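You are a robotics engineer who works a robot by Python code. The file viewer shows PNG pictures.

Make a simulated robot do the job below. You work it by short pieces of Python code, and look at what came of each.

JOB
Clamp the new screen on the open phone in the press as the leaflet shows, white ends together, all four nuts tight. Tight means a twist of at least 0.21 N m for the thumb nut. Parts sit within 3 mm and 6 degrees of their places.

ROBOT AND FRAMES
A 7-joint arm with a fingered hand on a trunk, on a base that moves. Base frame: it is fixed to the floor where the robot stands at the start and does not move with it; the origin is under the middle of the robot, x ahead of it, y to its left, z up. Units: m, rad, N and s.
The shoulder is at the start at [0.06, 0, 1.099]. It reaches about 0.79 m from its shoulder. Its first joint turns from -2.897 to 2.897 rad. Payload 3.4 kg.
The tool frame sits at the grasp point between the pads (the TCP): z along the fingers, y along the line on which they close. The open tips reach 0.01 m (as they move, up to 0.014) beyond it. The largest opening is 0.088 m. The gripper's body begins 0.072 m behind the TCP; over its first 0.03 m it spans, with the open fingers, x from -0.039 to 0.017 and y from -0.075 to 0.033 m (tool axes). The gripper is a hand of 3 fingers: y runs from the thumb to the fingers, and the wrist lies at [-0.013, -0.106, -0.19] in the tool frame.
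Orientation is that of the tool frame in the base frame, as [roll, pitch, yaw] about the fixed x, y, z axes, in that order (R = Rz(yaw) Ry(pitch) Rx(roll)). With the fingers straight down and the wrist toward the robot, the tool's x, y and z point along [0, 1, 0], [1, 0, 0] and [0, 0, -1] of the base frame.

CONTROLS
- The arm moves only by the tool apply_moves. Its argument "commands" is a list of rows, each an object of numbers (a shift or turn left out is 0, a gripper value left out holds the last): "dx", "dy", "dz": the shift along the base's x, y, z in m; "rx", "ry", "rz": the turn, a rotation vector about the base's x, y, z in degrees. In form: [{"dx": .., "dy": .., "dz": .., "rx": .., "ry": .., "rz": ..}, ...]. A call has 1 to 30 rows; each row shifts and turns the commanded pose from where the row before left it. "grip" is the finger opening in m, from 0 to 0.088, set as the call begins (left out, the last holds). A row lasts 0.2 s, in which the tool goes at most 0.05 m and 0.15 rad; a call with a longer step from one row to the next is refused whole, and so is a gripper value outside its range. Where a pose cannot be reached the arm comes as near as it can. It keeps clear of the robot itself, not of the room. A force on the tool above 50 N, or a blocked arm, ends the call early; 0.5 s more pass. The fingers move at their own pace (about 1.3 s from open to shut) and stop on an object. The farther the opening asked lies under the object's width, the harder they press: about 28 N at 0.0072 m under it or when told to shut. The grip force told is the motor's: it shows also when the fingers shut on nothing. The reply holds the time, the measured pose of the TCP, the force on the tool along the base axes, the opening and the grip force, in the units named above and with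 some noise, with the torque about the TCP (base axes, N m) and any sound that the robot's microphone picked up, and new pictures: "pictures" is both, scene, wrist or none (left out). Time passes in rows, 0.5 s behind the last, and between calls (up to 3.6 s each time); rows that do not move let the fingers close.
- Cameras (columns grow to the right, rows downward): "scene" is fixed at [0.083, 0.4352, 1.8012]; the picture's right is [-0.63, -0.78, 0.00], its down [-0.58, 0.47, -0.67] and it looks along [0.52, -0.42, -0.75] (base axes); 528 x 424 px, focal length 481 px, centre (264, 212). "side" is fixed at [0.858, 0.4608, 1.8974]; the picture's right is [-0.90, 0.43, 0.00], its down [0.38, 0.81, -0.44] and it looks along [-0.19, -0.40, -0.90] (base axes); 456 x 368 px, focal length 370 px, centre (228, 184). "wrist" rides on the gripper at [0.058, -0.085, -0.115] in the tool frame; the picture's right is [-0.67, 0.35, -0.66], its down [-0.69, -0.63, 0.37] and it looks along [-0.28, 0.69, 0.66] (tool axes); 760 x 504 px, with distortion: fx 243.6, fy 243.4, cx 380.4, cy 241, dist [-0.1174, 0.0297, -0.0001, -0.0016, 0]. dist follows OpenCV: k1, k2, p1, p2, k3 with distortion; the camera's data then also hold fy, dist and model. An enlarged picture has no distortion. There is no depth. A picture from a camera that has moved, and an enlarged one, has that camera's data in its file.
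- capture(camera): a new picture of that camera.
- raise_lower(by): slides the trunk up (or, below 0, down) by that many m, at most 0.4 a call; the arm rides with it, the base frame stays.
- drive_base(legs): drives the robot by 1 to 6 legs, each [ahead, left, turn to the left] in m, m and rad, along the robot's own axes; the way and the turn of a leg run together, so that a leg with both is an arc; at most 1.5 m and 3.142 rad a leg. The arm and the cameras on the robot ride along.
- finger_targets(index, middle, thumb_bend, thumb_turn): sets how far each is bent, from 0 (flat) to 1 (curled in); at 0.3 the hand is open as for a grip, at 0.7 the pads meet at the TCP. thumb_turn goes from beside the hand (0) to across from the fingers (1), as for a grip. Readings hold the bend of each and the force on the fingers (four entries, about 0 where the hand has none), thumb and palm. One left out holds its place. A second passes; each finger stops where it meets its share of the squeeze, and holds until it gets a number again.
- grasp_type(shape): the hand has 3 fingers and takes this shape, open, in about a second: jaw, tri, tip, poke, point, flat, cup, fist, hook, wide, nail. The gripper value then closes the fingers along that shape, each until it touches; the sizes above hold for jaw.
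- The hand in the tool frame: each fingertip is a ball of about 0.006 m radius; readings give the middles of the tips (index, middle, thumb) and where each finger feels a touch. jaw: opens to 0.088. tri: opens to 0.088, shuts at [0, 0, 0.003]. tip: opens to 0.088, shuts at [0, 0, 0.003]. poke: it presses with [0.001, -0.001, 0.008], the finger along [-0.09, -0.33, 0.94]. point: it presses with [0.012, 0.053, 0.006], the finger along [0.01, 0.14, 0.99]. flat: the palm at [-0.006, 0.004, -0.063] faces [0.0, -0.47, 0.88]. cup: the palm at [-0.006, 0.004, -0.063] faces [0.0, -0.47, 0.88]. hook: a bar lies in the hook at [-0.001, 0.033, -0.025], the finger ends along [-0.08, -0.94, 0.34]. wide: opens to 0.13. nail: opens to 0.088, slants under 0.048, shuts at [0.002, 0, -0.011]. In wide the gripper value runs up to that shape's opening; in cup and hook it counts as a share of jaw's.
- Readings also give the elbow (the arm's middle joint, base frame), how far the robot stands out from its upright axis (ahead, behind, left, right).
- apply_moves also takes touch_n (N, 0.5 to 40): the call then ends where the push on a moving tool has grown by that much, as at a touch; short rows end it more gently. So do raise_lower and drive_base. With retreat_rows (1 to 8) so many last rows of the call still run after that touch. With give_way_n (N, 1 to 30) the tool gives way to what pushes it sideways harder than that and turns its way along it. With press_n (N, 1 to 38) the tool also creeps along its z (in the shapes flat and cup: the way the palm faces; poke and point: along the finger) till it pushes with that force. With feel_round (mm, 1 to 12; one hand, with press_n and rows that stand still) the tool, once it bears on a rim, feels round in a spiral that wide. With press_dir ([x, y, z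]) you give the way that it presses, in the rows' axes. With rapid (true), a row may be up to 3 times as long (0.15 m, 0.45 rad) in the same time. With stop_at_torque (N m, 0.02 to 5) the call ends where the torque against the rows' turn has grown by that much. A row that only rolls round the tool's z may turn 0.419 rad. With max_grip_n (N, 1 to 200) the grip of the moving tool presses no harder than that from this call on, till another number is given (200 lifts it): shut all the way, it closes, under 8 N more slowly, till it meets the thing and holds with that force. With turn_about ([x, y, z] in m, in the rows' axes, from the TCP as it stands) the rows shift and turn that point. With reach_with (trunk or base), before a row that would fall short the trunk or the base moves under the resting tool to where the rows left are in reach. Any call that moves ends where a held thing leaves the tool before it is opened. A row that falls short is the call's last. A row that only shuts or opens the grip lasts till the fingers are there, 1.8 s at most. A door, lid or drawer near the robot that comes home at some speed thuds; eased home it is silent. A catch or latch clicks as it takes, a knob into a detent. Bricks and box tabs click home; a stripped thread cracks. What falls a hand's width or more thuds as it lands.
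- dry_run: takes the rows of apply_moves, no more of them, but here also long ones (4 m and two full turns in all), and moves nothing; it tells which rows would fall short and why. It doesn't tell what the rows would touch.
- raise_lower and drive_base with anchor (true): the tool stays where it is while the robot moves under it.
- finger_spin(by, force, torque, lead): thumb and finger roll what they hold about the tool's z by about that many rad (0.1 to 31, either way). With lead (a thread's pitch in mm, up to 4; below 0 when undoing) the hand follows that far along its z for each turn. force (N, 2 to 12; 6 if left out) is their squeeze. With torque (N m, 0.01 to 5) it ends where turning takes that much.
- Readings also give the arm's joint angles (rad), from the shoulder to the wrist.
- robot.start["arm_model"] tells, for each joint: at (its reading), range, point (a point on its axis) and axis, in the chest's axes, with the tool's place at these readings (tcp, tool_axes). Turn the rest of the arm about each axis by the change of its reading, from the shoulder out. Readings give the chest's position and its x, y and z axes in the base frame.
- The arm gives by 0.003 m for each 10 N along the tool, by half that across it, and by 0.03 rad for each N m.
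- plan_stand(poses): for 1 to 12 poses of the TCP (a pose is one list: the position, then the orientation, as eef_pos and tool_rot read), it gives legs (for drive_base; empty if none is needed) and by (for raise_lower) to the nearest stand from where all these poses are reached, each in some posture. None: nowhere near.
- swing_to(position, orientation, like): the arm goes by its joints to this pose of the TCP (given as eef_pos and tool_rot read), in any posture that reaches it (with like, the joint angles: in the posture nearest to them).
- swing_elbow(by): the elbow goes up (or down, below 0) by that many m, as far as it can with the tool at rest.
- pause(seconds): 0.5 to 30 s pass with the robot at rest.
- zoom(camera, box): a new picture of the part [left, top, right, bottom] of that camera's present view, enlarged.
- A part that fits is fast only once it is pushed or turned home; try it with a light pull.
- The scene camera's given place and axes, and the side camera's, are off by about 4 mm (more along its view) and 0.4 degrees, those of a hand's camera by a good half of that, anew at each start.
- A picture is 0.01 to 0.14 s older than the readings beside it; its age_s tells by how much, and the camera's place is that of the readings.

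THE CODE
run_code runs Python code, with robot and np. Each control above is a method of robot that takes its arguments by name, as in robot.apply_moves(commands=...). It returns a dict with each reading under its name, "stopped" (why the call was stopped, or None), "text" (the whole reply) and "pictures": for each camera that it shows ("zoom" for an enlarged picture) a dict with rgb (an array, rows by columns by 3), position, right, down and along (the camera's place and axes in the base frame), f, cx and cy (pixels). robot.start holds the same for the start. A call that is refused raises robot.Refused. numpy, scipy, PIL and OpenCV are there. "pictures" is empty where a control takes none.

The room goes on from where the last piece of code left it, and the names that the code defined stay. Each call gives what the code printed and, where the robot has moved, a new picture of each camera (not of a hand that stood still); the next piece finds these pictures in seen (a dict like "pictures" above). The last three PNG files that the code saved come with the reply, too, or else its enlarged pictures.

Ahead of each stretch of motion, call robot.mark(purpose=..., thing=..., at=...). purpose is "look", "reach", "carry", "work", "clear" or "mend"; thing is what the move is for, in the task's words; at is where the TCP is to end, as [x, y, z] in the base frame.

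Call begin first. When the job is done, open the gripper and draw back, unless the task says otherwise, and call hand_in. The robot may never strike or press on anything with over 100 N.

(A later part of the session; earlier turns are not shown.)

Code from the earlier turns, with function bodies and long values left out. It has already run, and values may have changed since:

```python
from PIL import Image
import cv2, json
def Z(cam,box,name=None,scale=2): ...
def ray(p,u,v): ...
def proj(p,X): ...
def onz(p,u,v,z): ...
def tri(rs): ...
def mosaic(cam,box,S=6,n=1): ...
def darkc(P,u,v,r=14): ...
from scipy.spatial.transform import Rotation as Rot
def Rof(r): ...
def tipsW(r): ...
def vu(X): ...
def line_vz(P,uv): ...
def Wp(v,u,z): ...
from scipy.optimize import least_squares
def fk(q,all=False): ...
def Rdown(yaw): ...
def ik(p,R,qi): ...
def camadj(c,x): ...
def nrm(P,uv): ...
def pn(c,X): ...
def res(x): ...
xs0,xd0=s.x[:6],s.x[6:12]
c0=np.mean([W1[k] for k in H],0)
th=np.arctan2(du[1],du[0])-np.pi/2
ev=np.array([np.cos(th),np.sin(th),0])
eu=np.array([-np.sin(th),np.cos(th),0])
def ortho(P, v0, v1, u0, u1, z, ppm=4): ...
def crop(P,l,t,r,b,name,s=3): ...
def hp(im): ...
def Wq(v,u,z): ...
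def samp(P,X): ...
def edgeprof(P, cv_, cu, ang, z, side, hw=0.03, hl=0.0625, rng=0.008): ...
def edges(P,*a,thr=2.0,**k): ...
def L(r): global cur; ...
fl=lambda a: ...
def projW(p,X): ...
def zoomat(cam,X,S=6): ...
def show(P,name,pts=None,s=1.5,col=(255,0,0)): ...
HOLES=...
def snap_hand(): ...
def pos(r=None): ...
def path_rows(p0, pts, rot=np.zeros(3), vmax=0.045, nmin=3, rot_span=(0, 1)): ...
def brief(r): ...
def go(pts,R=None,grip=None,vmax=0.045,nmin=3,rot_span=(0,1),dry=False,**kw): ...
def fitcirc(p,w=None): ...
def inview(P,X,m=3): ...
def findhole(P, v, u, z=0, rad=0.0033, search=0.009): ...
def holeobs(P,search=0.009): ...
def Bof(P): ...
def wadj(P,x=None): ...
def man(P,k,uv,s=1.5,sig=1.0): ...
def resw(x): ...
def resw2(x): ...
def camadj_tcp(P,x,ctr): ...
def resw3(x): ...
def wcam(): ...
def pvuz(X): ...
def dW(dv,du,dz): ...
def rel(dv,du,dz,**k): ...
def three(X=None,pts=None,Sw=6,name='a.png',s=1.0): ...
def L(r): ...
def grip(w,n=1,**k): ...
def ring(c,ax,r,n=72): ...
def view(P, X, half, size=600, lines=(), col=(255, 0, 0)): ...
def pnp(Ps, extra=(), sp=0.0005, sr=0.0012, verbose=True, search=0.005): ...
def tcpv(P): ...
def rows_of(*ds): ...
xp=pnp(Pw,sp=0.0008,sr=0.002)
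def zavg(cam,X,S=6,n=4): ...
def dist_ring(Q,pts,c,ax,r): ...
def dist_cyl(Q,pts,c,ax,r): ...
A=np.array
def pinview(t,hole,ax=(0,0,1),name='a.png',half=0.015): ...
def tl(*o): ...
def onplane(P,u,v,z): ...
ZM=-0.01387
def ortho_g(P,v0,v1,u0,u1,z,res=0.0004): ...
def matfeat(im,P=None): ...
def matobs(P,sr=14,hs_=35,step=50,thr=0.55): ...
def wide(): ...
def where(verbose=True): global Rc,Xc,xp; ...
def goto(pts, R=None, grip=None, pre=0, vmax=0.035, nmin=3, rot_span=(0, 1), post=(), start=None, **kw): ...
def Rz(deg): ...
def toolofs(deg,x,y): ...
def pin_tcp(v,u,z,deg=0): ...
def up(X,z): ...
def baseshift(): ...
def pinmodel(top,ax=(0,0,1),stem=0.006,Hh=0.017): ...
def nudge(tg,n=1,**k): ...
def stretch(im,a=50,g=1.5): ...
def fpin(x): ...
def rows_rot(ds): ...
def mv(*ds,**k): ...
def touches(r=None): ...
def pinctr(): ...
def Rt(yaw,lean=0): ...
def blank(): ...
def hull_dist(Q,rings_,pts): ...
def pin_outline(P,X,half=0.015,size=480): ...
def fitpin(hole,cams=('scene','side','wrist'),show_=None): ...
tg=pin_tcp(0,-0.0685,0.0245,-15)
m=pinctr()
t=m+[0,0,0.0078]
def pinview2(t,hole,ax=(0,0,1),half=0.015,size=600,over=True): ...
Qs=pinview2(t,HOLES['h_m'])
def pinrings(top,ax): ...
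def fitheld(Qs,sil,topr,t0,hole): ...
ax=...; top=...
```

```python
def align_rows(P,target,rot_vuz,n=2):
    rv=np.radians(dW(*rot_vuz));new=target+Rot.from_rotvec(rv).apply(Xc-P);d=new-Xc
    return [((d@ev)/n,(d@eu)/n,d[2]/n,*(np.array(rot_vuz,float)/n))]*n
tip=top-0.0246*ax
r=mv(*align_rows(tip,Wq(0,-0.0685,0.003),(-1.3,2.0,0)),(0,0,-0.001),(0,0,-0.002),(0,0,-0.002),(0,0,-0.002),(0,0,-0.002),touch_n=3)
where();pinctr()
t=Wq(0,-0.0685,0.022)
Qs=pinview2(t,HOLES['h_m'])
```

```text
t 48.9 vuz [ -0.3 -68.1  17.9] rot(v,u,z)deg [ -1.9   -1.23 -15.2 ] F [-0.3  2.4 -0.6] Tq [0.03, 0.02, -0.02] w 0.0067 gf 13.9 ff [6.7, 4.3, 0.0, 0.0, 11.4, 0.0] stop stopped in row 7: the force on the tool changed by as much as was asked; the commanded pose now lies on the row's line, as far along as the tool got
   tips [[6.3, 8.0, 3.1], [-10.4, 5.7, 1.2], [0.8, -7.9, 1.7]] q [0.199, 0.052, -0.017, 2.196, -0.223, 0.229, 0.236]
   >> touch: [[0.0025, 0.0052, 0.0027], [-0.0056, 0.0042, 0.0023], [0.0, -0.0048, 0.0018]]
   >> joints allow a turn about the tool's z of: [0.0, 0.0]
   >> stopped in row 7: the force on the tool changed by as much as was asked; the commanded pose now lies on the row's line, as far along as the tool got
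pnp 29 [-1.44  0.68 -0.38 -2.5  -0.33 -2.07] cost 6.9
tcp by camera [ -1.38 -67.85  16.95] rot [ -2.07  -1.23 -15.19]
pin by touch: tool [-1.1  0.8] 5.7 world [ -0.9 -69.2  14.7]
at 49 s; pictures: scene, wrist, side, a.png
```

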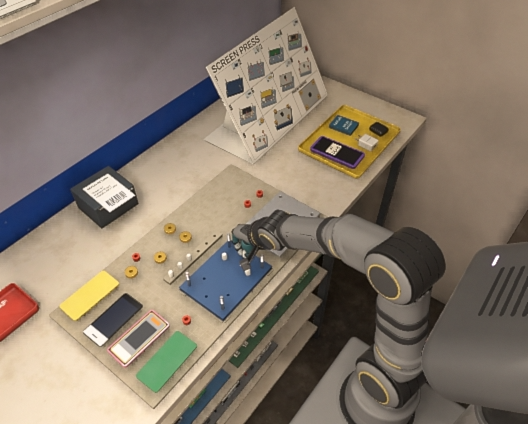

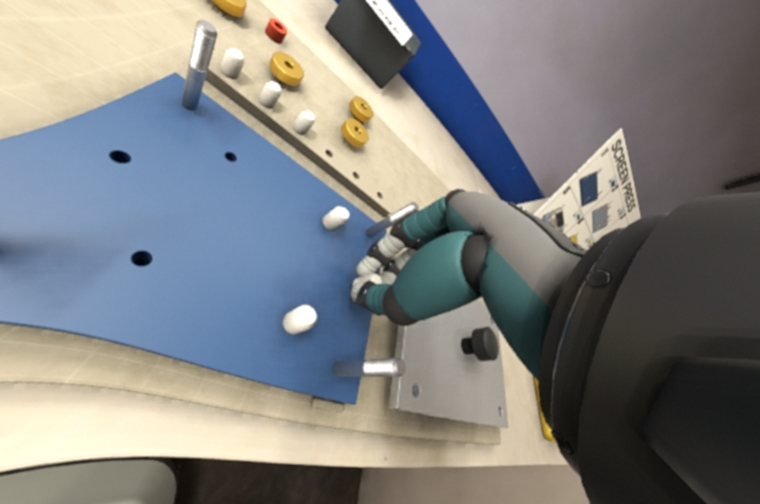

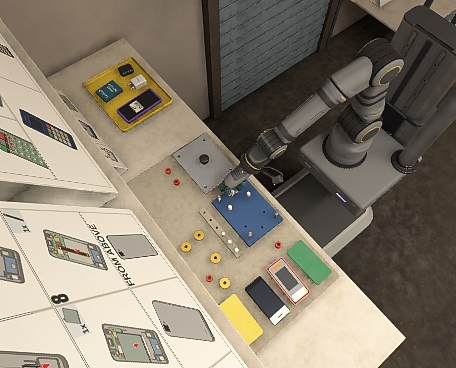

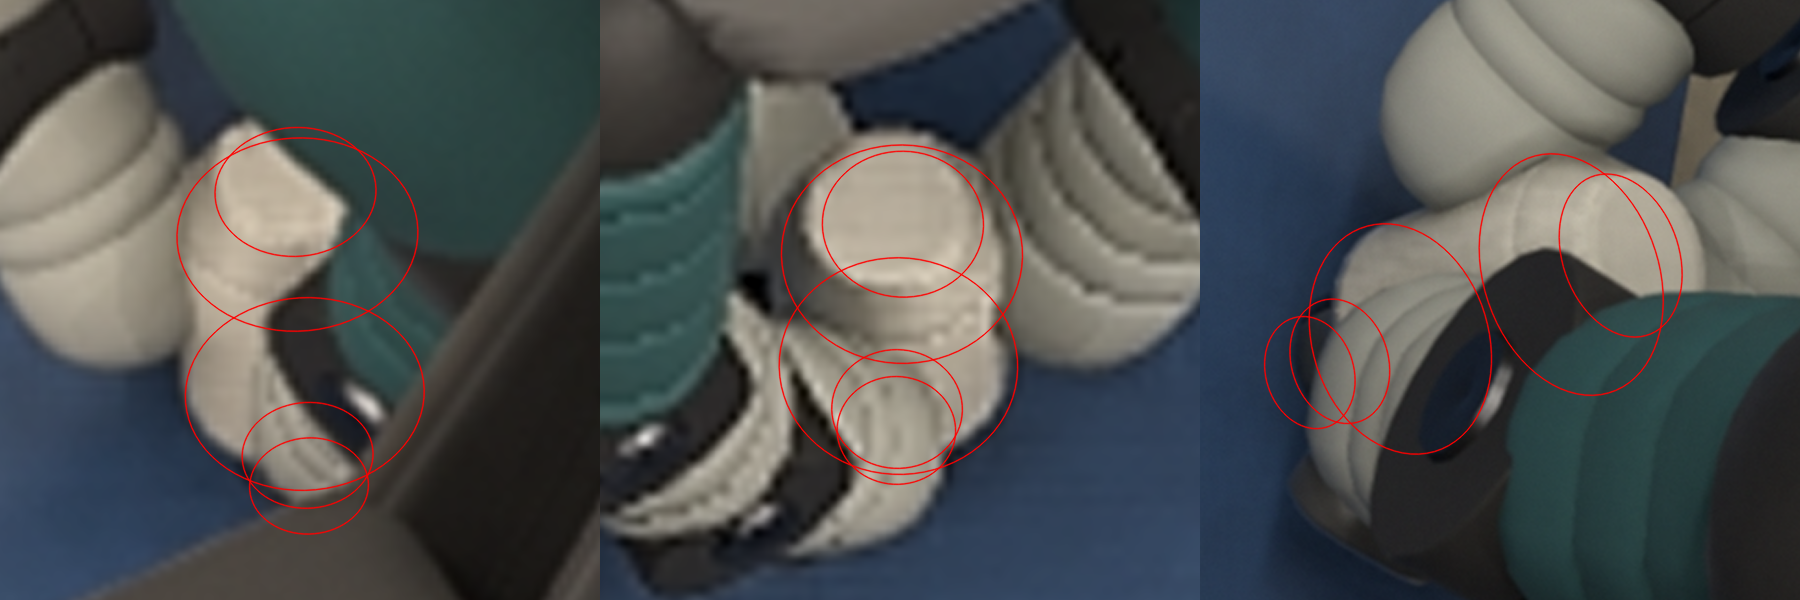

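```python
robot.mark(purpose='work',thing='third locating pin',at=fl(up(Xc,0.011)))
r=mv((-0.0003,0.0007,-0.001),*[(0,0,-0.002)]*6,touch_n=14)
where();pinctr()
t=Wq(0,-0.0685,0.0168)
Qs=pinview2(t,HOLES['h_m'])
```

```text
t 50.6 vuz [ -0.2 -66.9  10. ] rot(v,u,z)deg [ -1.87  -1.81 -15.31] F [ 0.8  0.4 10.7] Tq [-0.03, 0.02, -0.01] w 0.0067 gf 16.3 ff [11.5, 9.1, 0.0, 0.1, 14.0, 0.1] stop None
   tips [[4.2, 8.5, 3.5], [-10.4, 5.7, 1.2], [-0.4, -8.2, 1.1]] q [0.187, 0.068, -0.028, 2.21, -0.269, 0.192, 0.286]
   >> touch: [[0.0022, 0.0065, 0.003], [-0.0076, 0.0043, 0.0041], [0.0009, -0.0043, 0.0022]]
   >> joints allow a turn about the tool's z of: [0.0, 0.0]
   >> heard: snap
pnp 28 [-1.5   0.43 -0.31 -3.64  2.27 -0.93] cost 8.4
tcp by camera [ -1.3  -66.84   9.63] rot [ -2.07  -1.67 -15.22]
pin by touch: tool [-1.8  1.5] 6.4 world [ -0.3 -69.1   6.6]
at 51 s; pictures: scene, wrist, side, a.png
```

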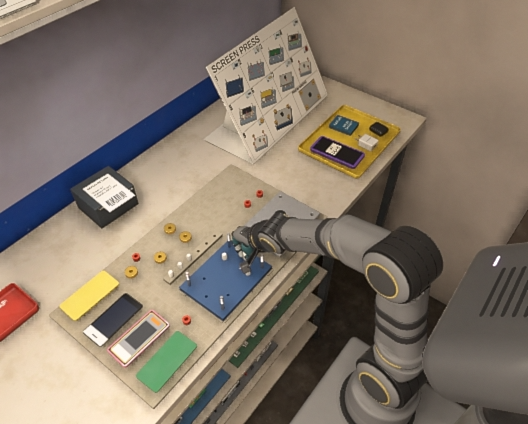

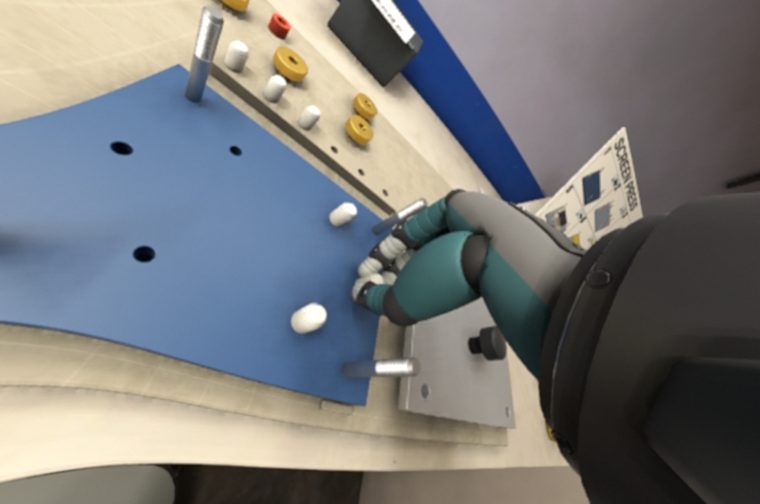

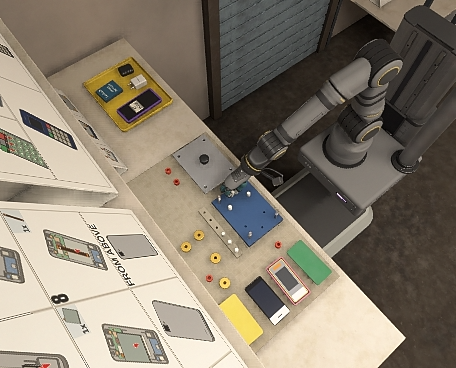

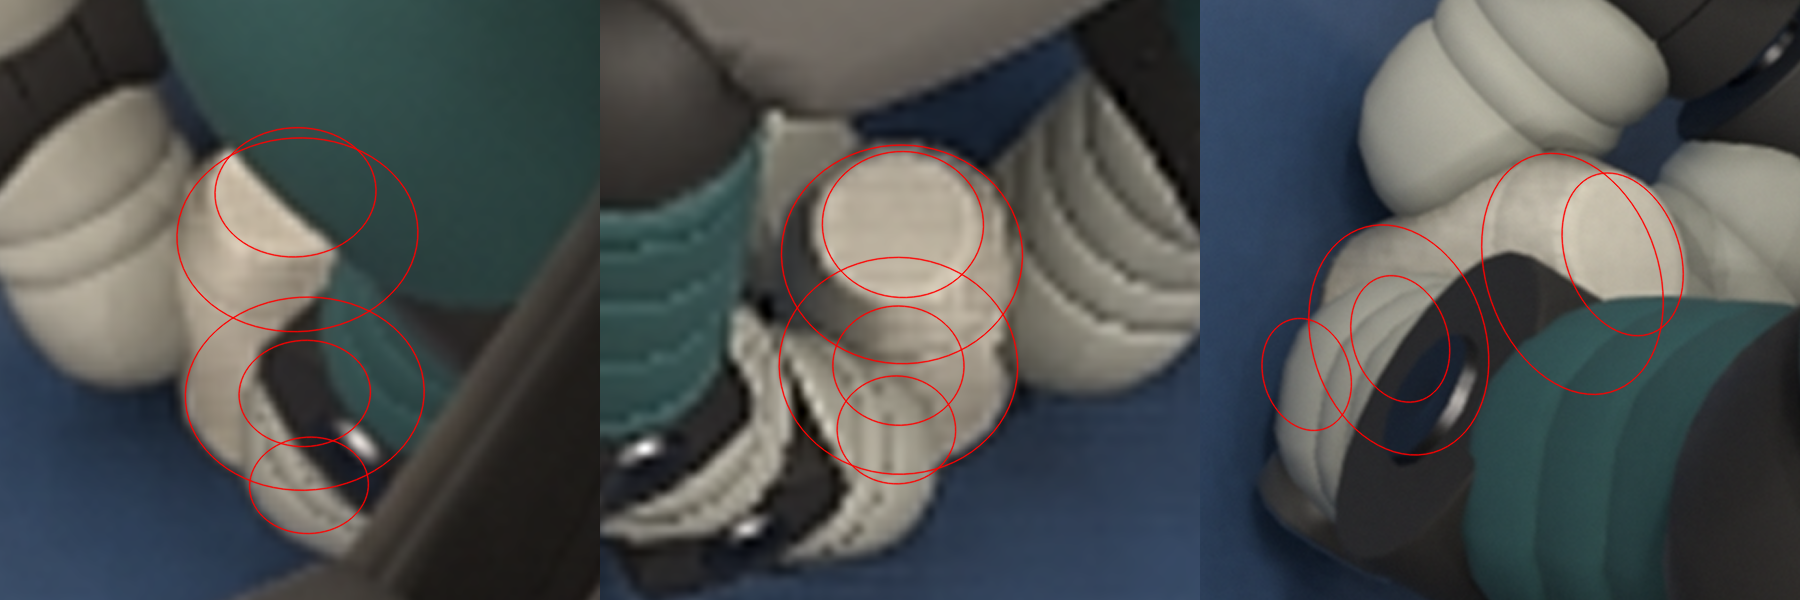

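```python
r=mv((0,0,0.003),(0,0,0.003),(0,0,0.001),(0,0,0),(0,0,0))
robot.mark(purpose='clear',thing='third locating pin',at=fl(Xc))
grip(0.026)
where()
x2,i2=fitpin(HOLES['h_nm'])
PINOFF=(-0.0012,0.0014)
tg=pin_tcp(-0.0355,-0.036,0.0122,-8)
robot.mark(purpose='mend',thing='second locating pin',at=fl(tg))
goto([up(Xc,0.026),up(Xc,0.036),up(tg,0.036),up(tg,0.026),tg],Rt(-8,-1.5),vmax=0.025,rot_span=(0.3,0.8))
where();print(pvuz(tg)*1000)
x3,i3=fitpin(HOLES['h_m'])
Image.fromarray(np.hstack(i2+i3)).save('a.png')
```

```text
t 51.7 vuz [ -2.3 -66.8   9.7] rot(v,u,z)deg [ -1.92  -1.34 -15.2 ] F [3.7 1.5 0.1] Tq [0.04, -0.02, 0.0] w 0.0065 gf 16.5 ff [11.5, 7.4, 0.1, 0.0, 11.2, 0.0] stop None
   tips [[4.2, 8.5, 3.5], [-10.4, 5.7, 1.2], [-0.4, -8.2, 1.1]] q [0.19, 0.061, -0.024, 2.21, -0.253, 0.204, 0.267]
   >> mean force: [2.85, 1.32, -0.61]
   >> touch: [[0.002, 0.0066, 0.0031], [-0.0072, 0.0042, 0.0029], [0.0003, -0.0044, 0.0022]]
   >> joints allow a turn about the tool's z of: [0.0, 0.0]
t 53.3 vuz [ -2.2 -66.9  11.3] rot(v,u,z)deg [ -1.92  -1.34 -15.2 ] F [-1.3  0.2  0.4] Tq [0.01, 0.01, 0.0] w 0.0265 gf 0.1 ff [0.0, 0.1, 0.0, 0.0, 0.0, 0.0] stop None
   tips [[4.9, 19.4, 2.5], [-9.3, 19.5, 3.1], [-0.9, -19.1, 2.4]] q [0.19, 0.061, -0.024, 2.21, -0.255, 0.206, 0.271]
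   >> mean force: [1.0, 0.42, -0.15]
   >> joints allow a turn about the tool's z of: [0.0, 0.0]
pnp 28 [-0.87  0.5  -0.34 -2.04  0.49 -0.1 ] cost 6.7
tcp by camera [ -2.49 -66.78  10.79] rot [ -2.09  -1.28 -15.19]
pin foot [-35.61 -36.21   0.86] lean deg [5.2 2.2] shoulder [-34.38 -35.7 ] n [75, 120] rms 4.1
t 54.9 vuz [-36.2 -35.4  12.6] rot(v,u,z)deg [-0.07 -1.01 -7.72] F [ 0.1 -0.4  0.4] Tq [-0.03, 0.0, 0.0] w 0.0269 gf 0.0 ff [0.0, 0.1, 0.0, 0.1, 0.1, 0.1] stop None
   tips [[4.9, 19.4, 2.5], [-9.3, 19.5, 3.1], [0.0, -20.2, 2.8]] q [0.106, -0.077, -0.093, 2.356, 0.18, 0.202, -0.234]
   >> joints allow a turn about the tool's z of: [0.0, 0.0]
pnp 30 [-1.46  0.91 -1.3  -3.14 -2.02 -2.74] cost 7.9
tcp by camera [-36.8  -35.26  12.41] rot [-0.3  -1.11 -7.74]
[-36.7194 -34.6168  12.2   ]
pin foot [ -0.15 -68.47  -0.31] lean deg [ 0.  -1.8] shoulder [ -0.15 -68.9 ] n [51] rms 1.7
at 55 s; pictures: scene, wrist, side, a.png
```

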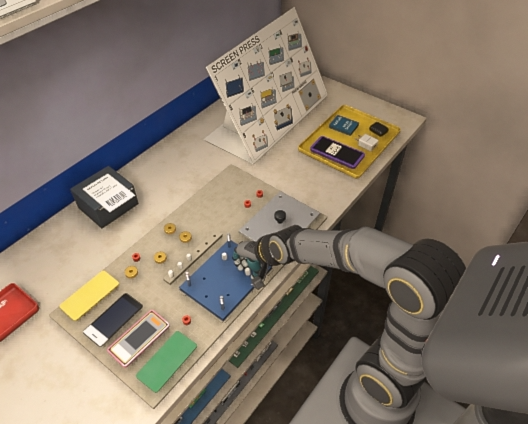

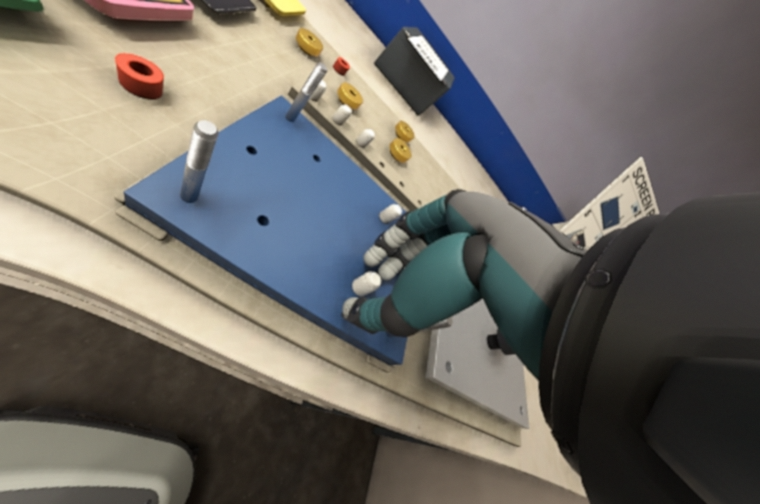

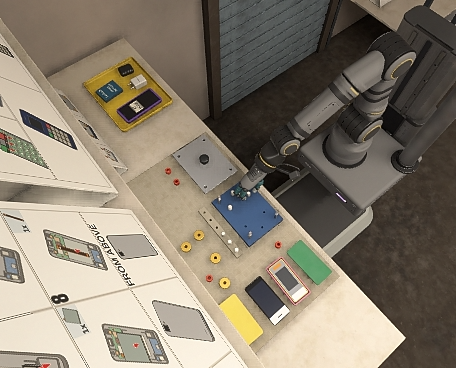

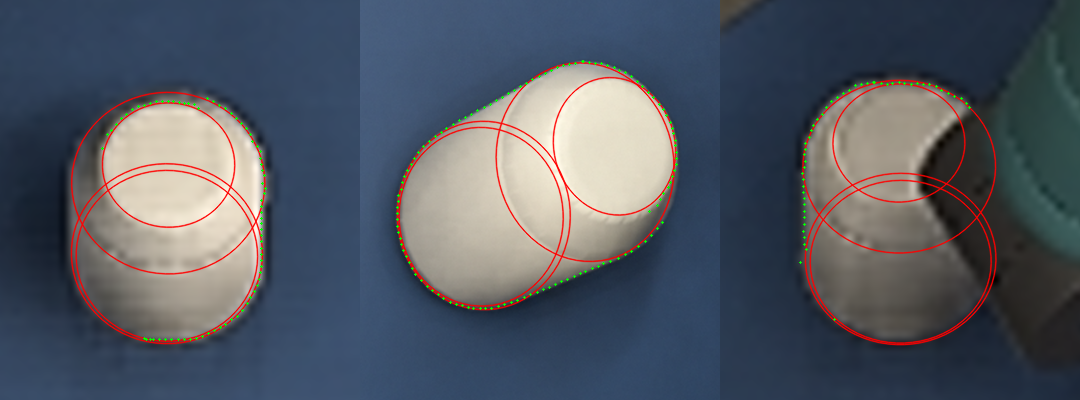

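```python
grip(0.0,max_grip_n=18)
where();pinctr()
piv=Wq(-0.036,-0.036,-0.003)
r=mv(*align_rows(piv,piv-[0,0,0.001],(2.2,-5.2,0),3),*[(0,0,-0.002)]*3,touch_n=15)
where();pinctr()
t=Wq(-0.036,-0.036,0.0168)
Qs=pinview2(t,HOLES['h_nm'])
```

```text
t 57.4 vuz [-35.8 -35.5  12.9] rot(v,u,z)deg [ 0.05 -1.01 -7.72] F [-1.1  3.7  0.7] Tq [0.01, 0.0, 0.0] w 0.0033 gf 18.1 ff [13.9, 7.1, 0.1, 0.0, 15.6, 0.0] stop None
   tips [[2.8, 7.8, 4.4], [-8.7, 7.2, 3.1], [0.2, -8.7, 2.3]] q [0.105, -0.075, -0.096, 2.353, 0.187, 0.204, -0.241]
   >> mean force: [-0.17, 0.58, 0.12]
   >> touch: [[0.0017, 0.0065, 0.0037], [-0.0059, 0.0046, 0.0035], [-0.0011, -0.005, 0.003]]
   >> joints allow a turn about the tool's z of: [0.0, 0.0]
pnp 29 [ 0.02  0.76 -1.31 -3.7  -2.02 -1.51] cost 7.5
tcp by camera [-36.55 -35.36  12.45] rot [-0.22 -1.07 -7.76]
pin by touch: tool [-1.   1.1] 6.1 world [-35.6 -36.5   9.1]
t 59.2 vuz [-39.5 -37.2  11.7] rot(v,u,z)deg [ 2.34 -6.17 -7.8 ] F [-8.3  2.3  1.5] Tq [0.03, 0.0, 0.0] w 0.0013 gf 18.1 ff [15.0, 10.7, 0.0, 0.0, 16.7, 0.1] stop stopped in row 6: the force on the tool changed by as much as was asked; the commanded pose now lies on the row's line, as far along as the tool got
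   tips [[6.1, -1.0, 1.2], [-10.1, 6.1, 2.6], [-1.4, -2.1, 0.3]] q [-0.188, -0.115, -0.424, 2.429, 0.749, 0.101, -0.819]
   >> touch: [[0.0042, 0.0015, 0.003], [-0.0067, 0.0069, 0.0032], [0.0, 0.0003, 0.0019]]
   >> joints allow a turn about the tool's z of: [0.0, 0.0]
   >> stopped in row 6: the force on the tool changed by as much as was asked; the commanded pose now lies on the row's line, as far along as the tool got
pnp 34 [-0.41  0.66 -2.7  -1.5  -2.77 -2.65] cost 14.5
tcp by camera [-39.47 -36.19  11.49] rot [ 2.12 -6.28 -7.82]
pin by touch: tool [0.3 7.3] 7.0 world [-32.  -36.8   9.6]
at 59 s; pictures: scene, wrist, side, a.png
```

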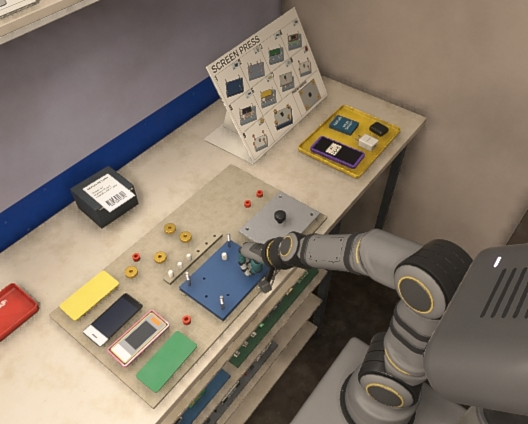

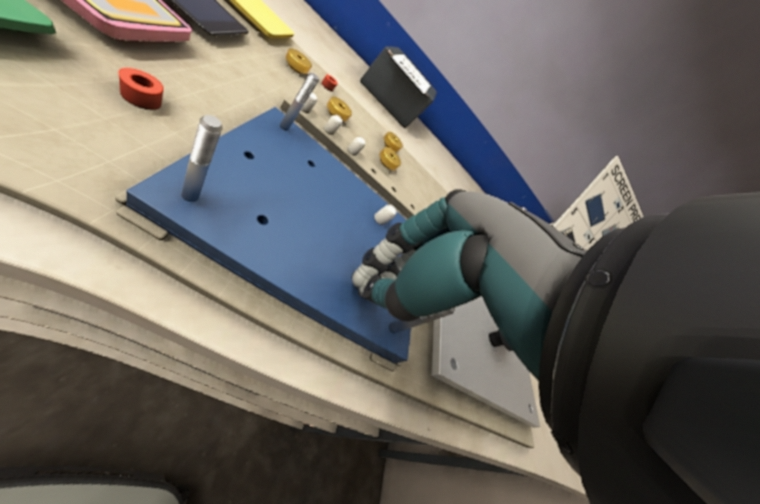

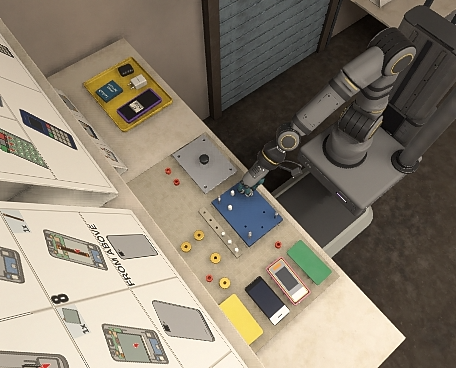

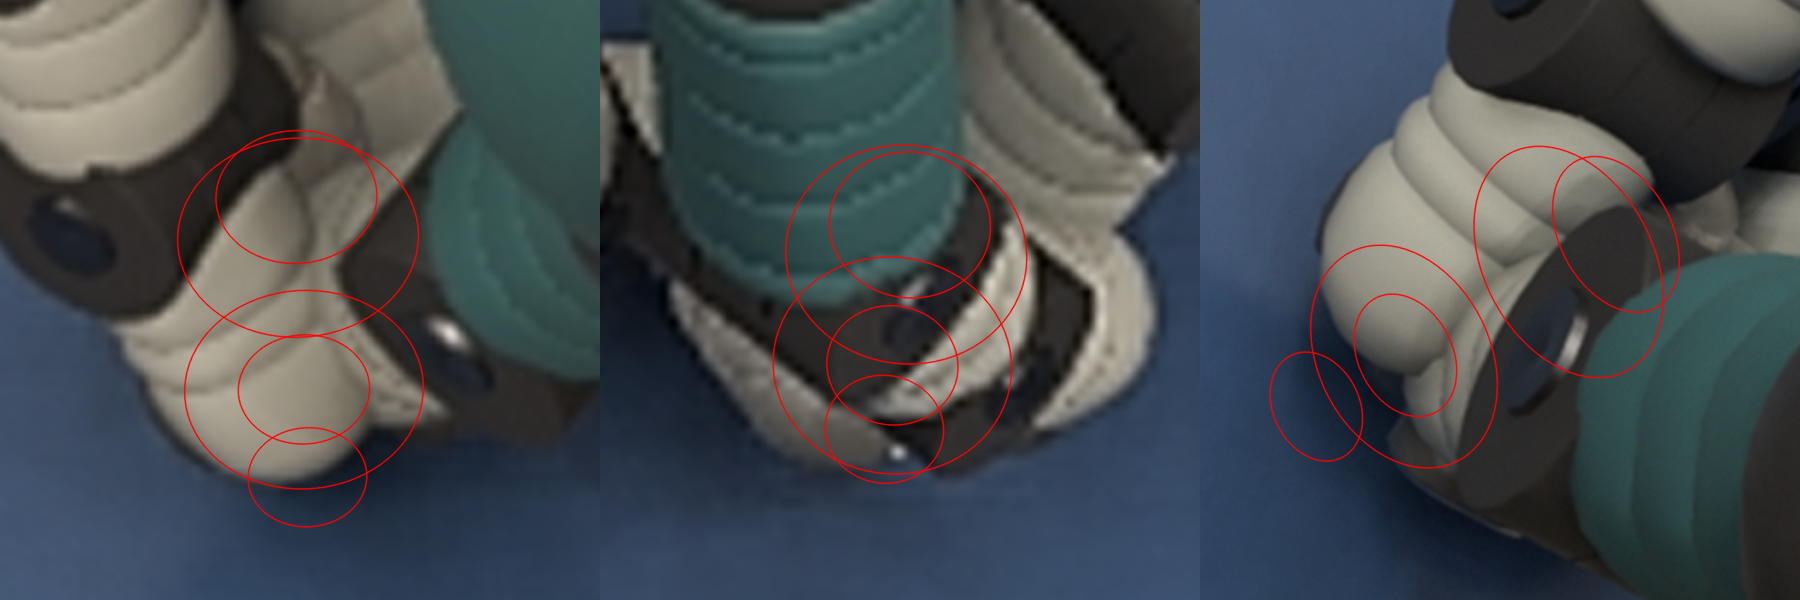

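```python
grip(0.028)
where()
t=Wq(-0.036,-0.036,0.0168)
Qs=pinview2(t,HOLES['h_nm'],half=0.02)
```

```text
t 61.6 vuz [-43.6 -34.   13.2] rot(v,u,z)deg [ 2.34 -6.17 -7.8 ] F [-13.    5.1   3.8] Tq [0.03, -0.02, 0.0] w 0.0315 gf 0.1 ff [22.3, 15.2, 0.0, 0.0, 0.1, 0.0] stop None
   tips [[4.6, 17.2, 2.4], [-11.6, 25.4, 3.7], [0.4, -20.9, 1.8]] q [-0.178, -0.124, -0.41, 2.442, 0.735, 0.099, -0.805]
   >> mean force: [-10.62, 0.07, 2.62]
   >> touch: [[0.0026, 0.02, 0.0056], [-0.0084, 0.0258, 0.0042], -]
   >> joints allow a turn about the tool's z of: [0.0, 0.0]
pnp 0 [0. 0. 0. 0. 0. 0.] cost 0.0
tcp by camera [-42.07 -34.29  12.14] rot [ 2.36 -6.09 -7.65]
at 62 s; pictures: scene, wrist, side, a.png
```

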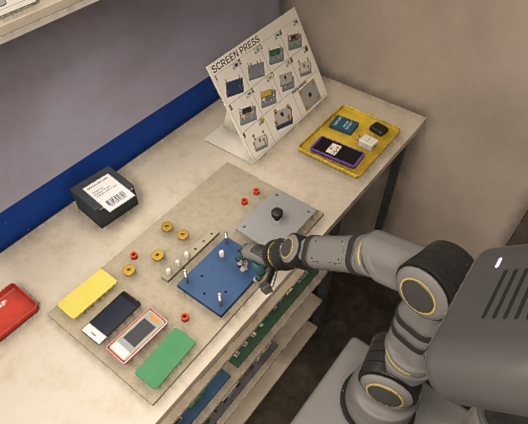

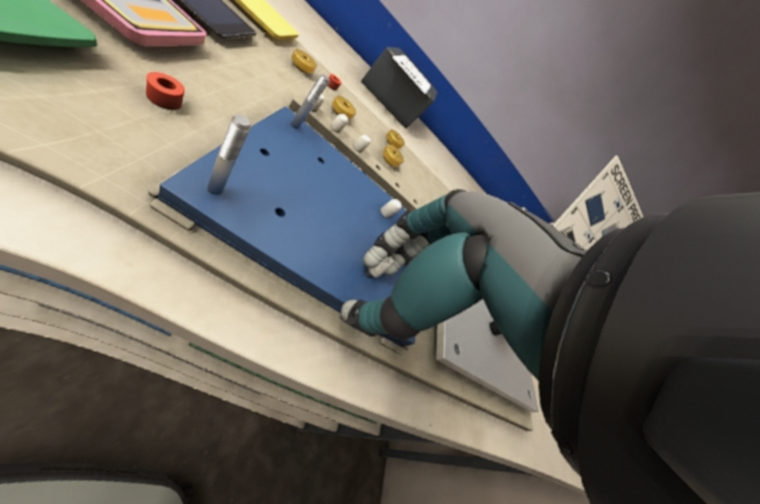

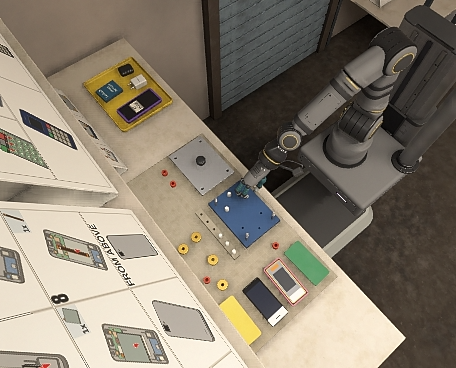

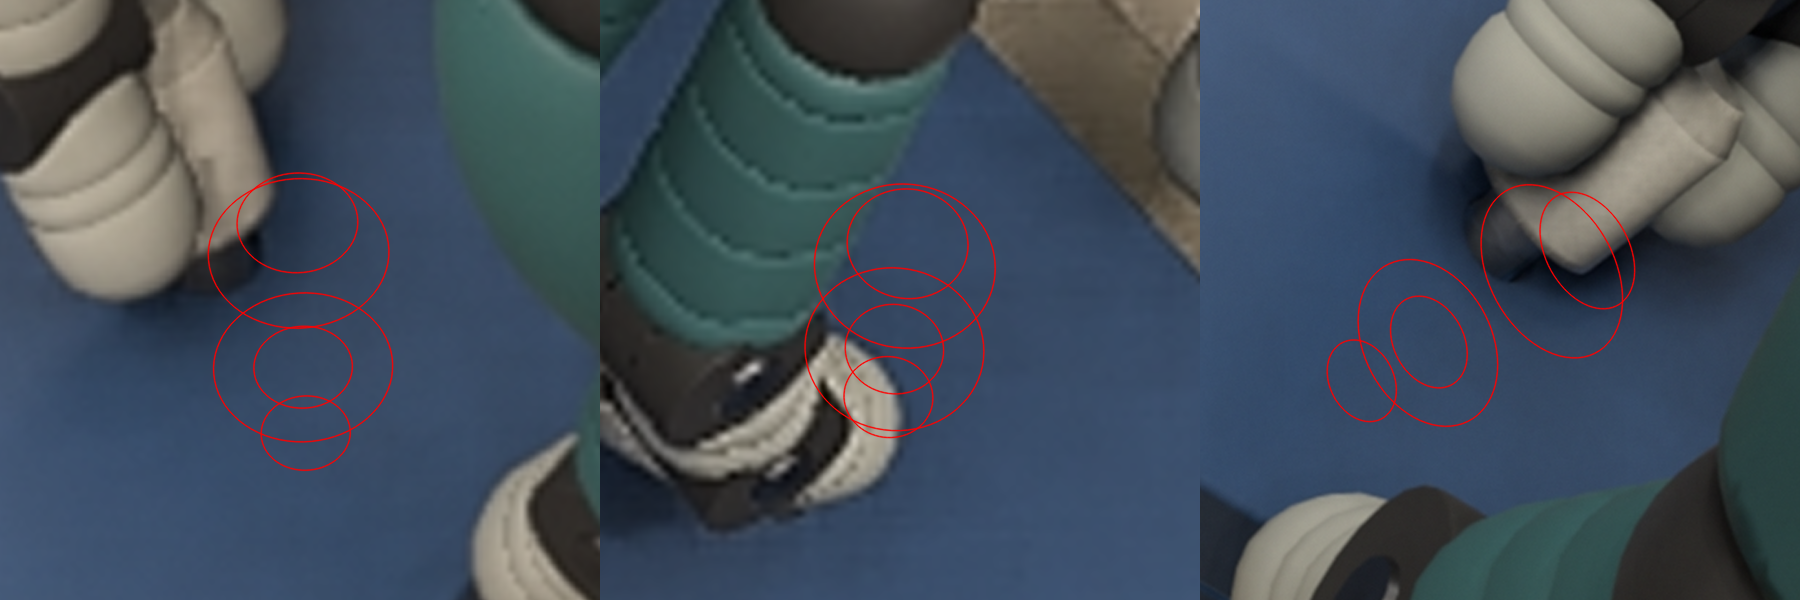

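```python
FR0=(c0.copy(),th)
def setframe(c,t):
    global c0,th,ev,eu
    c0=np.array(c);th=t;ev=np.array([np.cos(th),np.sin(th),0]);eu=np.array([-np.sin(th),np.cos(th),0])
def fixedviews():
    return [camadj(robot.zoom(camera='scene',box=b)['pictures']['zoom'],xs0) for b in([60,230,236,371],[160,160,336,301])]+[camadj(robot.zoom(camera='side',box=b)['pictures']['zoom'],xd0) for b in([160,140,312,263],[170,215,322,338])]
def rigid2(Aa,Bb):
    ca,cb=Aa.mean(0),Bb.mean(0);a=Aa-ca;b=Bb-cb
    ang=np.arctan2((a[:,0]*b[:,1]-a[:,1]*b[:,0]).sum(),(a*b).sum());R=np.array([[np.cos(ang),-np.sin(ang)],[np.sin(ang),np.cos(ang)]])
    return ang,cb-R@ca,np.linalg.norm(a@R.T-b,axis=1)
def reregister(Ps=None,sr=14,apply=True):
    Ps=Ps or fixedviews();Aa=[];Bb=[]
    for P in Ps:
        for P_,X,n,s in matobs(P,sr=sr,thr=0.5):
            Aa.append(pvuz(X)[:2]);Bb.append(pvuz(onz(P,P['cx']+n[0]*P['f'],P['cy']+n[1]*P['f'],c0[2]+ZM))[:2])
    Aa,Bb=np.array(Aa),np.array(Bb);k=np.ones(len(Aa),bool)
    for it in range(4):
        ang,t,e=rigid2(Aa[k],Bb[k]);R=np.array([[np.cos(ang),-np.sin(ang)],[np.sin(ang),np.cos(ang)]]);e=np.linalg.norm(Aa@R.T+t-Bb,axis=1);k=e<max(0.0004,2*np.median(e))
    print('mat shift',np.round(t*1000,2),'deg',round(np.degrees(ang),3),'n',k.sum(),len(k),'err',round(np.median(e)*1000,2))
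    if apply: setframe(Wq(t[0],t[1],0),th+ang)
FV=fixedviews()
for P in FV:
    print([(k,np.round((f[0]-X_[:2])*1000,2).tolist()) for k,X_,n,f in holeobs(P,0.016)])
print(cur['bend'])
```

```text
[('h_xp', [9.64, -2.13]), ('h_np', [9.78, -3.17]), ('h_p', [9.29, -2.75])]
[('h_xp', [9.66, -2.15]), ('h_np', [9.77, -3.17]), ('h_p', [9.27, -2.73])]
[('h_xp', [9.48, -2.64]), ('h_np', [9.6, -3.46]), ('h_p', [9.12, -3.14])]
[('h_xp', [9.34, -2.66]), ('h_p', [8.96, -3.17])]
[0.61, 0.51, 0.57, 1.0]
at 62 s; pictures: 431_zoom.png, 432_zoom.png, 433_zoom.png
```

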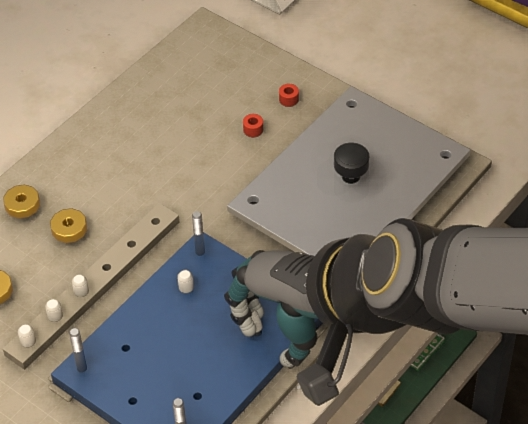

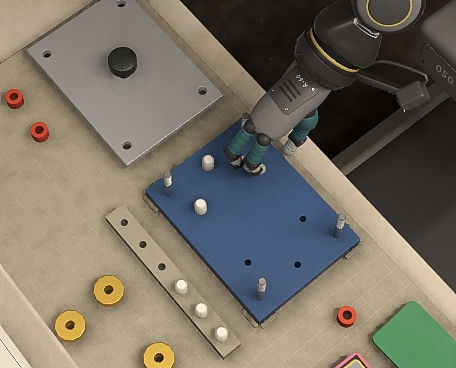

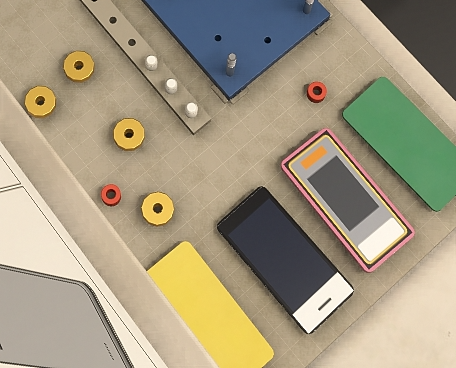

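```python
setframe(Wq(0.0101,-0.0028,0),th+np.radians(0.75))
reregister(FV);reregister(FV,sr=6)
print(c0,np.degrees(th));baseshift()
where()
X=Wq(-0.033,-0.036,0.008)
Ps=zavg('scene',X,n=3),zavg('side',X,n=3),camadj(zavg('wrist',X,n=2),xp)
V2=[view(P,X,0.02,600,[ring(Wq(-0.036,-0.036,0),(0,0,1),0.0033)]) for P in Ps];Qs=[x[1] for x in V2]
Image.fromarray(np.hstack([stretch(x[0],10,1.4) for x in V2])).save('a.png')
```

```text
mat shift [-0.34 -0.06] deg 0.011 n 207 207 err 0.32
mat shift [-0.02 -0.  ] deg -0.001 n 216 216 err 0.32
[0.6341 0.1063 0.8743] 14.164631627063592
[('sc', 'h_xp', [0.14, 0.21]), ('sc', 'h_np', [0.23, 0.16]), ('sc', 'h_p', [0.15, 0.1]), ('sc', 'h_xp', [0.12, 0.25]), ('sc', 'h_np', [0.22, 0.18]), ('sc', 'h_p', [0.13, 0.14]), ('si', 'h_xp', [0.13, 0.06]), ('si', 'h_np', [0.23, 0.1]), ('si', 'h_p', [0.19, 0.04]), ('si', 'h_xp', [0.14, 0.1]), ('si', 'h_np', [0.25, 0.13]), ('si', 'h_p', [0.17, 0.03])]
pnp 34 [-0.6  -0.03 -1.11 -2.86 -3.03 -2.39] cost 14.8
tcp by camera [-52.73 -31.21  11.45] rot [ 2.12 -6.25 -8.54]
at 62 s; pictures: a.png
```

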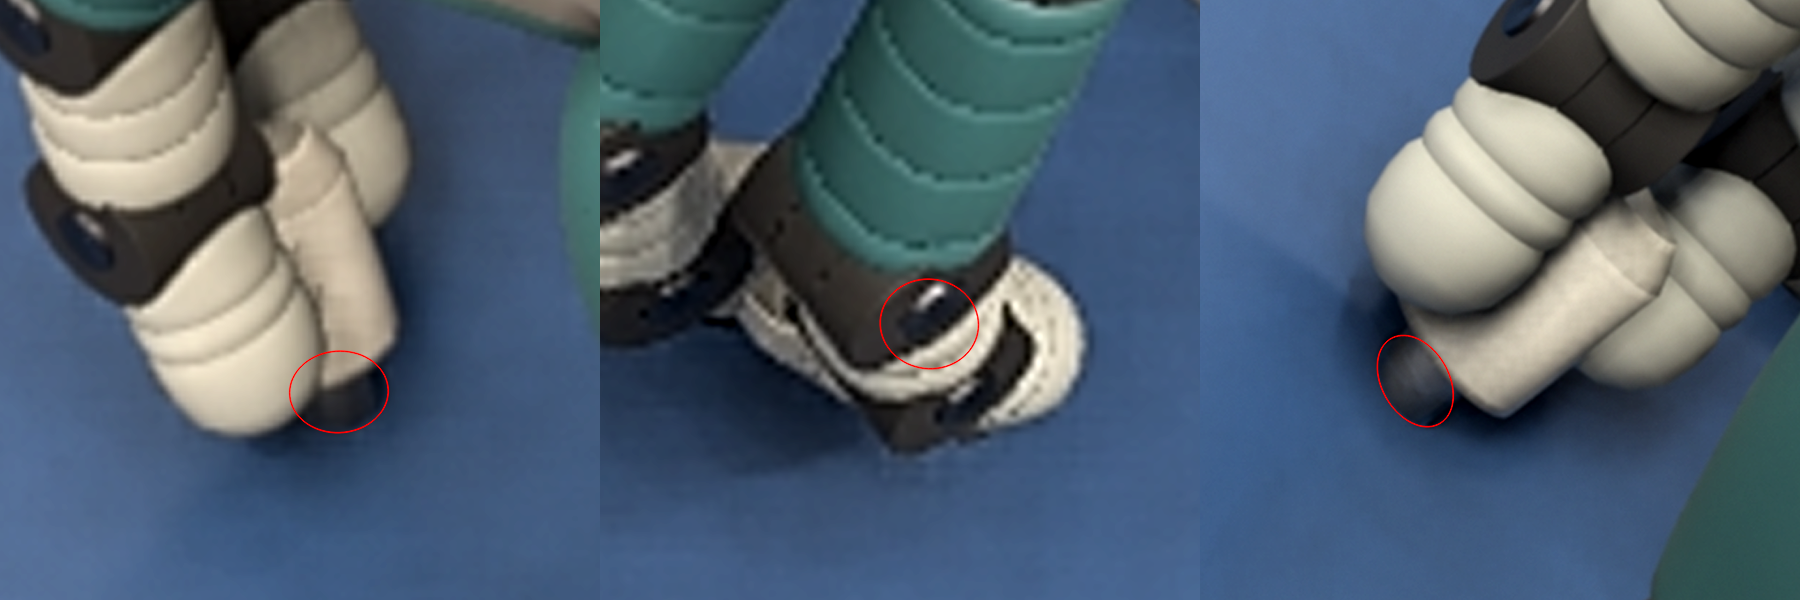

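```python
def fitheld(Qs,sil,topr,t0,hole,y0=None,reg=1.0):
    def un(y):
        ax=dW(y[3]*0.05,y[4]*0.05,1);return t0+dW(*y[:3]*1e-3),ax/np.linalg.norm(ax)
    def f(y):
        top,ax=un(y);r=[y[3:]*reg]
        for Q,s_,tp in zip(Qs,sil,topr):
            if len(s_): r.append(hull_dist(Q,pinrings(top,ax),A(s_,float)))
            if len(tp): r.append(dist_ring(Q,A(tp,float),top,ax,0.004)*0.6)
        return np.concatenate(r)
    s=least_squares(f,np.zeros(5)+0.1 if y0 is None else y0,loss='soft_l1',f_scale=4,diff_step=1e-2);top,ax=un(s.x)
    print('top',np.round(pvuz(top)*1000,2),'lean',np.round(np.degrees(np.arcsin([ax@ev,ax@eu])),1),'foot',np.round(pvuz(top-0.0168*ax)*1000,2),'tip',np.round(pvuz(top-0.0246*ax)*1000,2),'res',np.round(s.fun))
    ims=[]
    for Q in Qs:
        im=Q['rgb'].copy()
        for ln in pinmodel(top,ax,0.0078,0.0168)+[ring(Wq(*hole,0),(0,0,1),0.0033)]: cv2.polylines(im,[np.round(proj(Q,ln)*16).astype(np.int32)],False,(255,0,0),1,cv2.LINE_AA,4)
        ims.append(cv2.resize(im,(420,420),interpolation=cv2.INTER_AREA))
    Image.fromarray(np.hstack(ims)).save('a.png')
    return top,ax
top,ax=fitheld(Qs,[[(345,170),(375,250),(398,330),(375,365),(330,385),(305,125)],[],[(305,415),(380,355),(458,295),(472,250),(255,378),(205,325),(440,192)]],[[],[],[]],Wq(-0.025,-0.036,0.016),HOLES['h_nm'],y0=[0.1,0.1,0.1,10,0.1],reg=0.01)
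print([np.round(pvuz(Xc+Rc@np.array(p))*1000,1) for p in cur['fingertips']])
print([np.round(pvuz(Xc+Rc@np.array(p))*1000,1) for p in touches() if p])
```

```text
top [-25.08 -39.51  15.93] lean [ 31.7 -10.1] foot [-33.89 -36.55   1.94] tip [-37.99 -35.18  -4.56] res [ 0. -0. -0. -0. -1.  2. -2. -3. -1.  1.  4.  1. -3.  4. -1.]
[array([-34.9, -29.2,  11.1]), array([-29. , -46.4,   9.9]), array([-73. , -27.6,   7.5])]
[array([-32.1, -31.5,   8.1]), array([-28.1, -43.3,   9.6])]
at 62 s; pictures: a.png
```

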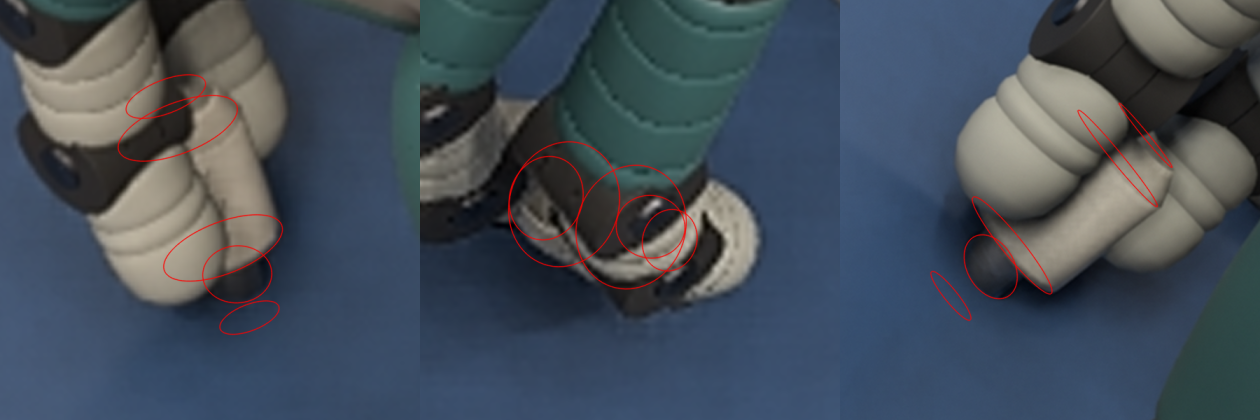

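```python
robot.mark(purpose='mend',thing='second locating pin',at=fl(Xc+dW(-0.007,0.002,0)))
r=mv((-0.002,0.0007,0),(-0.0025,0.0008,-0.0003),(-0.002,0.0007,0),(-0.001,0.0003,0),(0,0,0),(0,0,0))
where()
def look3(X,half=0.02,lines=(),name='a.png',size=600):
    Ps=zavg('scene',X,n=2),zavg('side',X,n=2),camadj(zavg('wrist',X,n=1),xp)
    V2=[view(P,X,half,size,lines) for P in Ps]
    Image.fromarray(np.hstack([stretch(x[0],10,1.3) for x in V2])).save(name);return [x[1] for x in V2]
Qs=look3(Wq(-0.035,-0.036,0.008),lines=pinmodel(Wq(-0.036,-0.036,0.0168),stem=0,Hh=0.0168))
```

```text
t 63.5 vuz [-54.6 -30.5  13.3] rot(v,u,z)deg [ 2.26 -6.59 -8.74] F [-2.2 -0.4  0.5] Tq [-0.02, -0.13, -0.03] w 0.03 gf 0.1 ff [33.2, 33.2, 0.1, 0.0, 0.0, 0.0] stop None
   tips [[5.3, 19.2, 3.7], [-10.0, 27.0, 4.5], [0.1, -19.9, 2.6]] q [-0.152, -0.143, -0.38, 2.457, 0.709, 0.091, -0.778]
   >> mean force: [-4.58, -0.03, 3.27]
   >> touch: [[0.0024, 0.0228, 0.0051], [-0.0083, 0.0273, 0.0074], -]
   >> joints allow a turn about the tool's z of: [0.0, 0.0]
pnp 35 [-1.01 -0.57 -1.6  -1.21 -3.15 -1.74] cost 13.9
tcp by camera [-54.51 -30.93  12.24] rot [ 2.   -6.59 -8.7 ]
at 64 s; pictures: scene, wrist, side, a.png
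```

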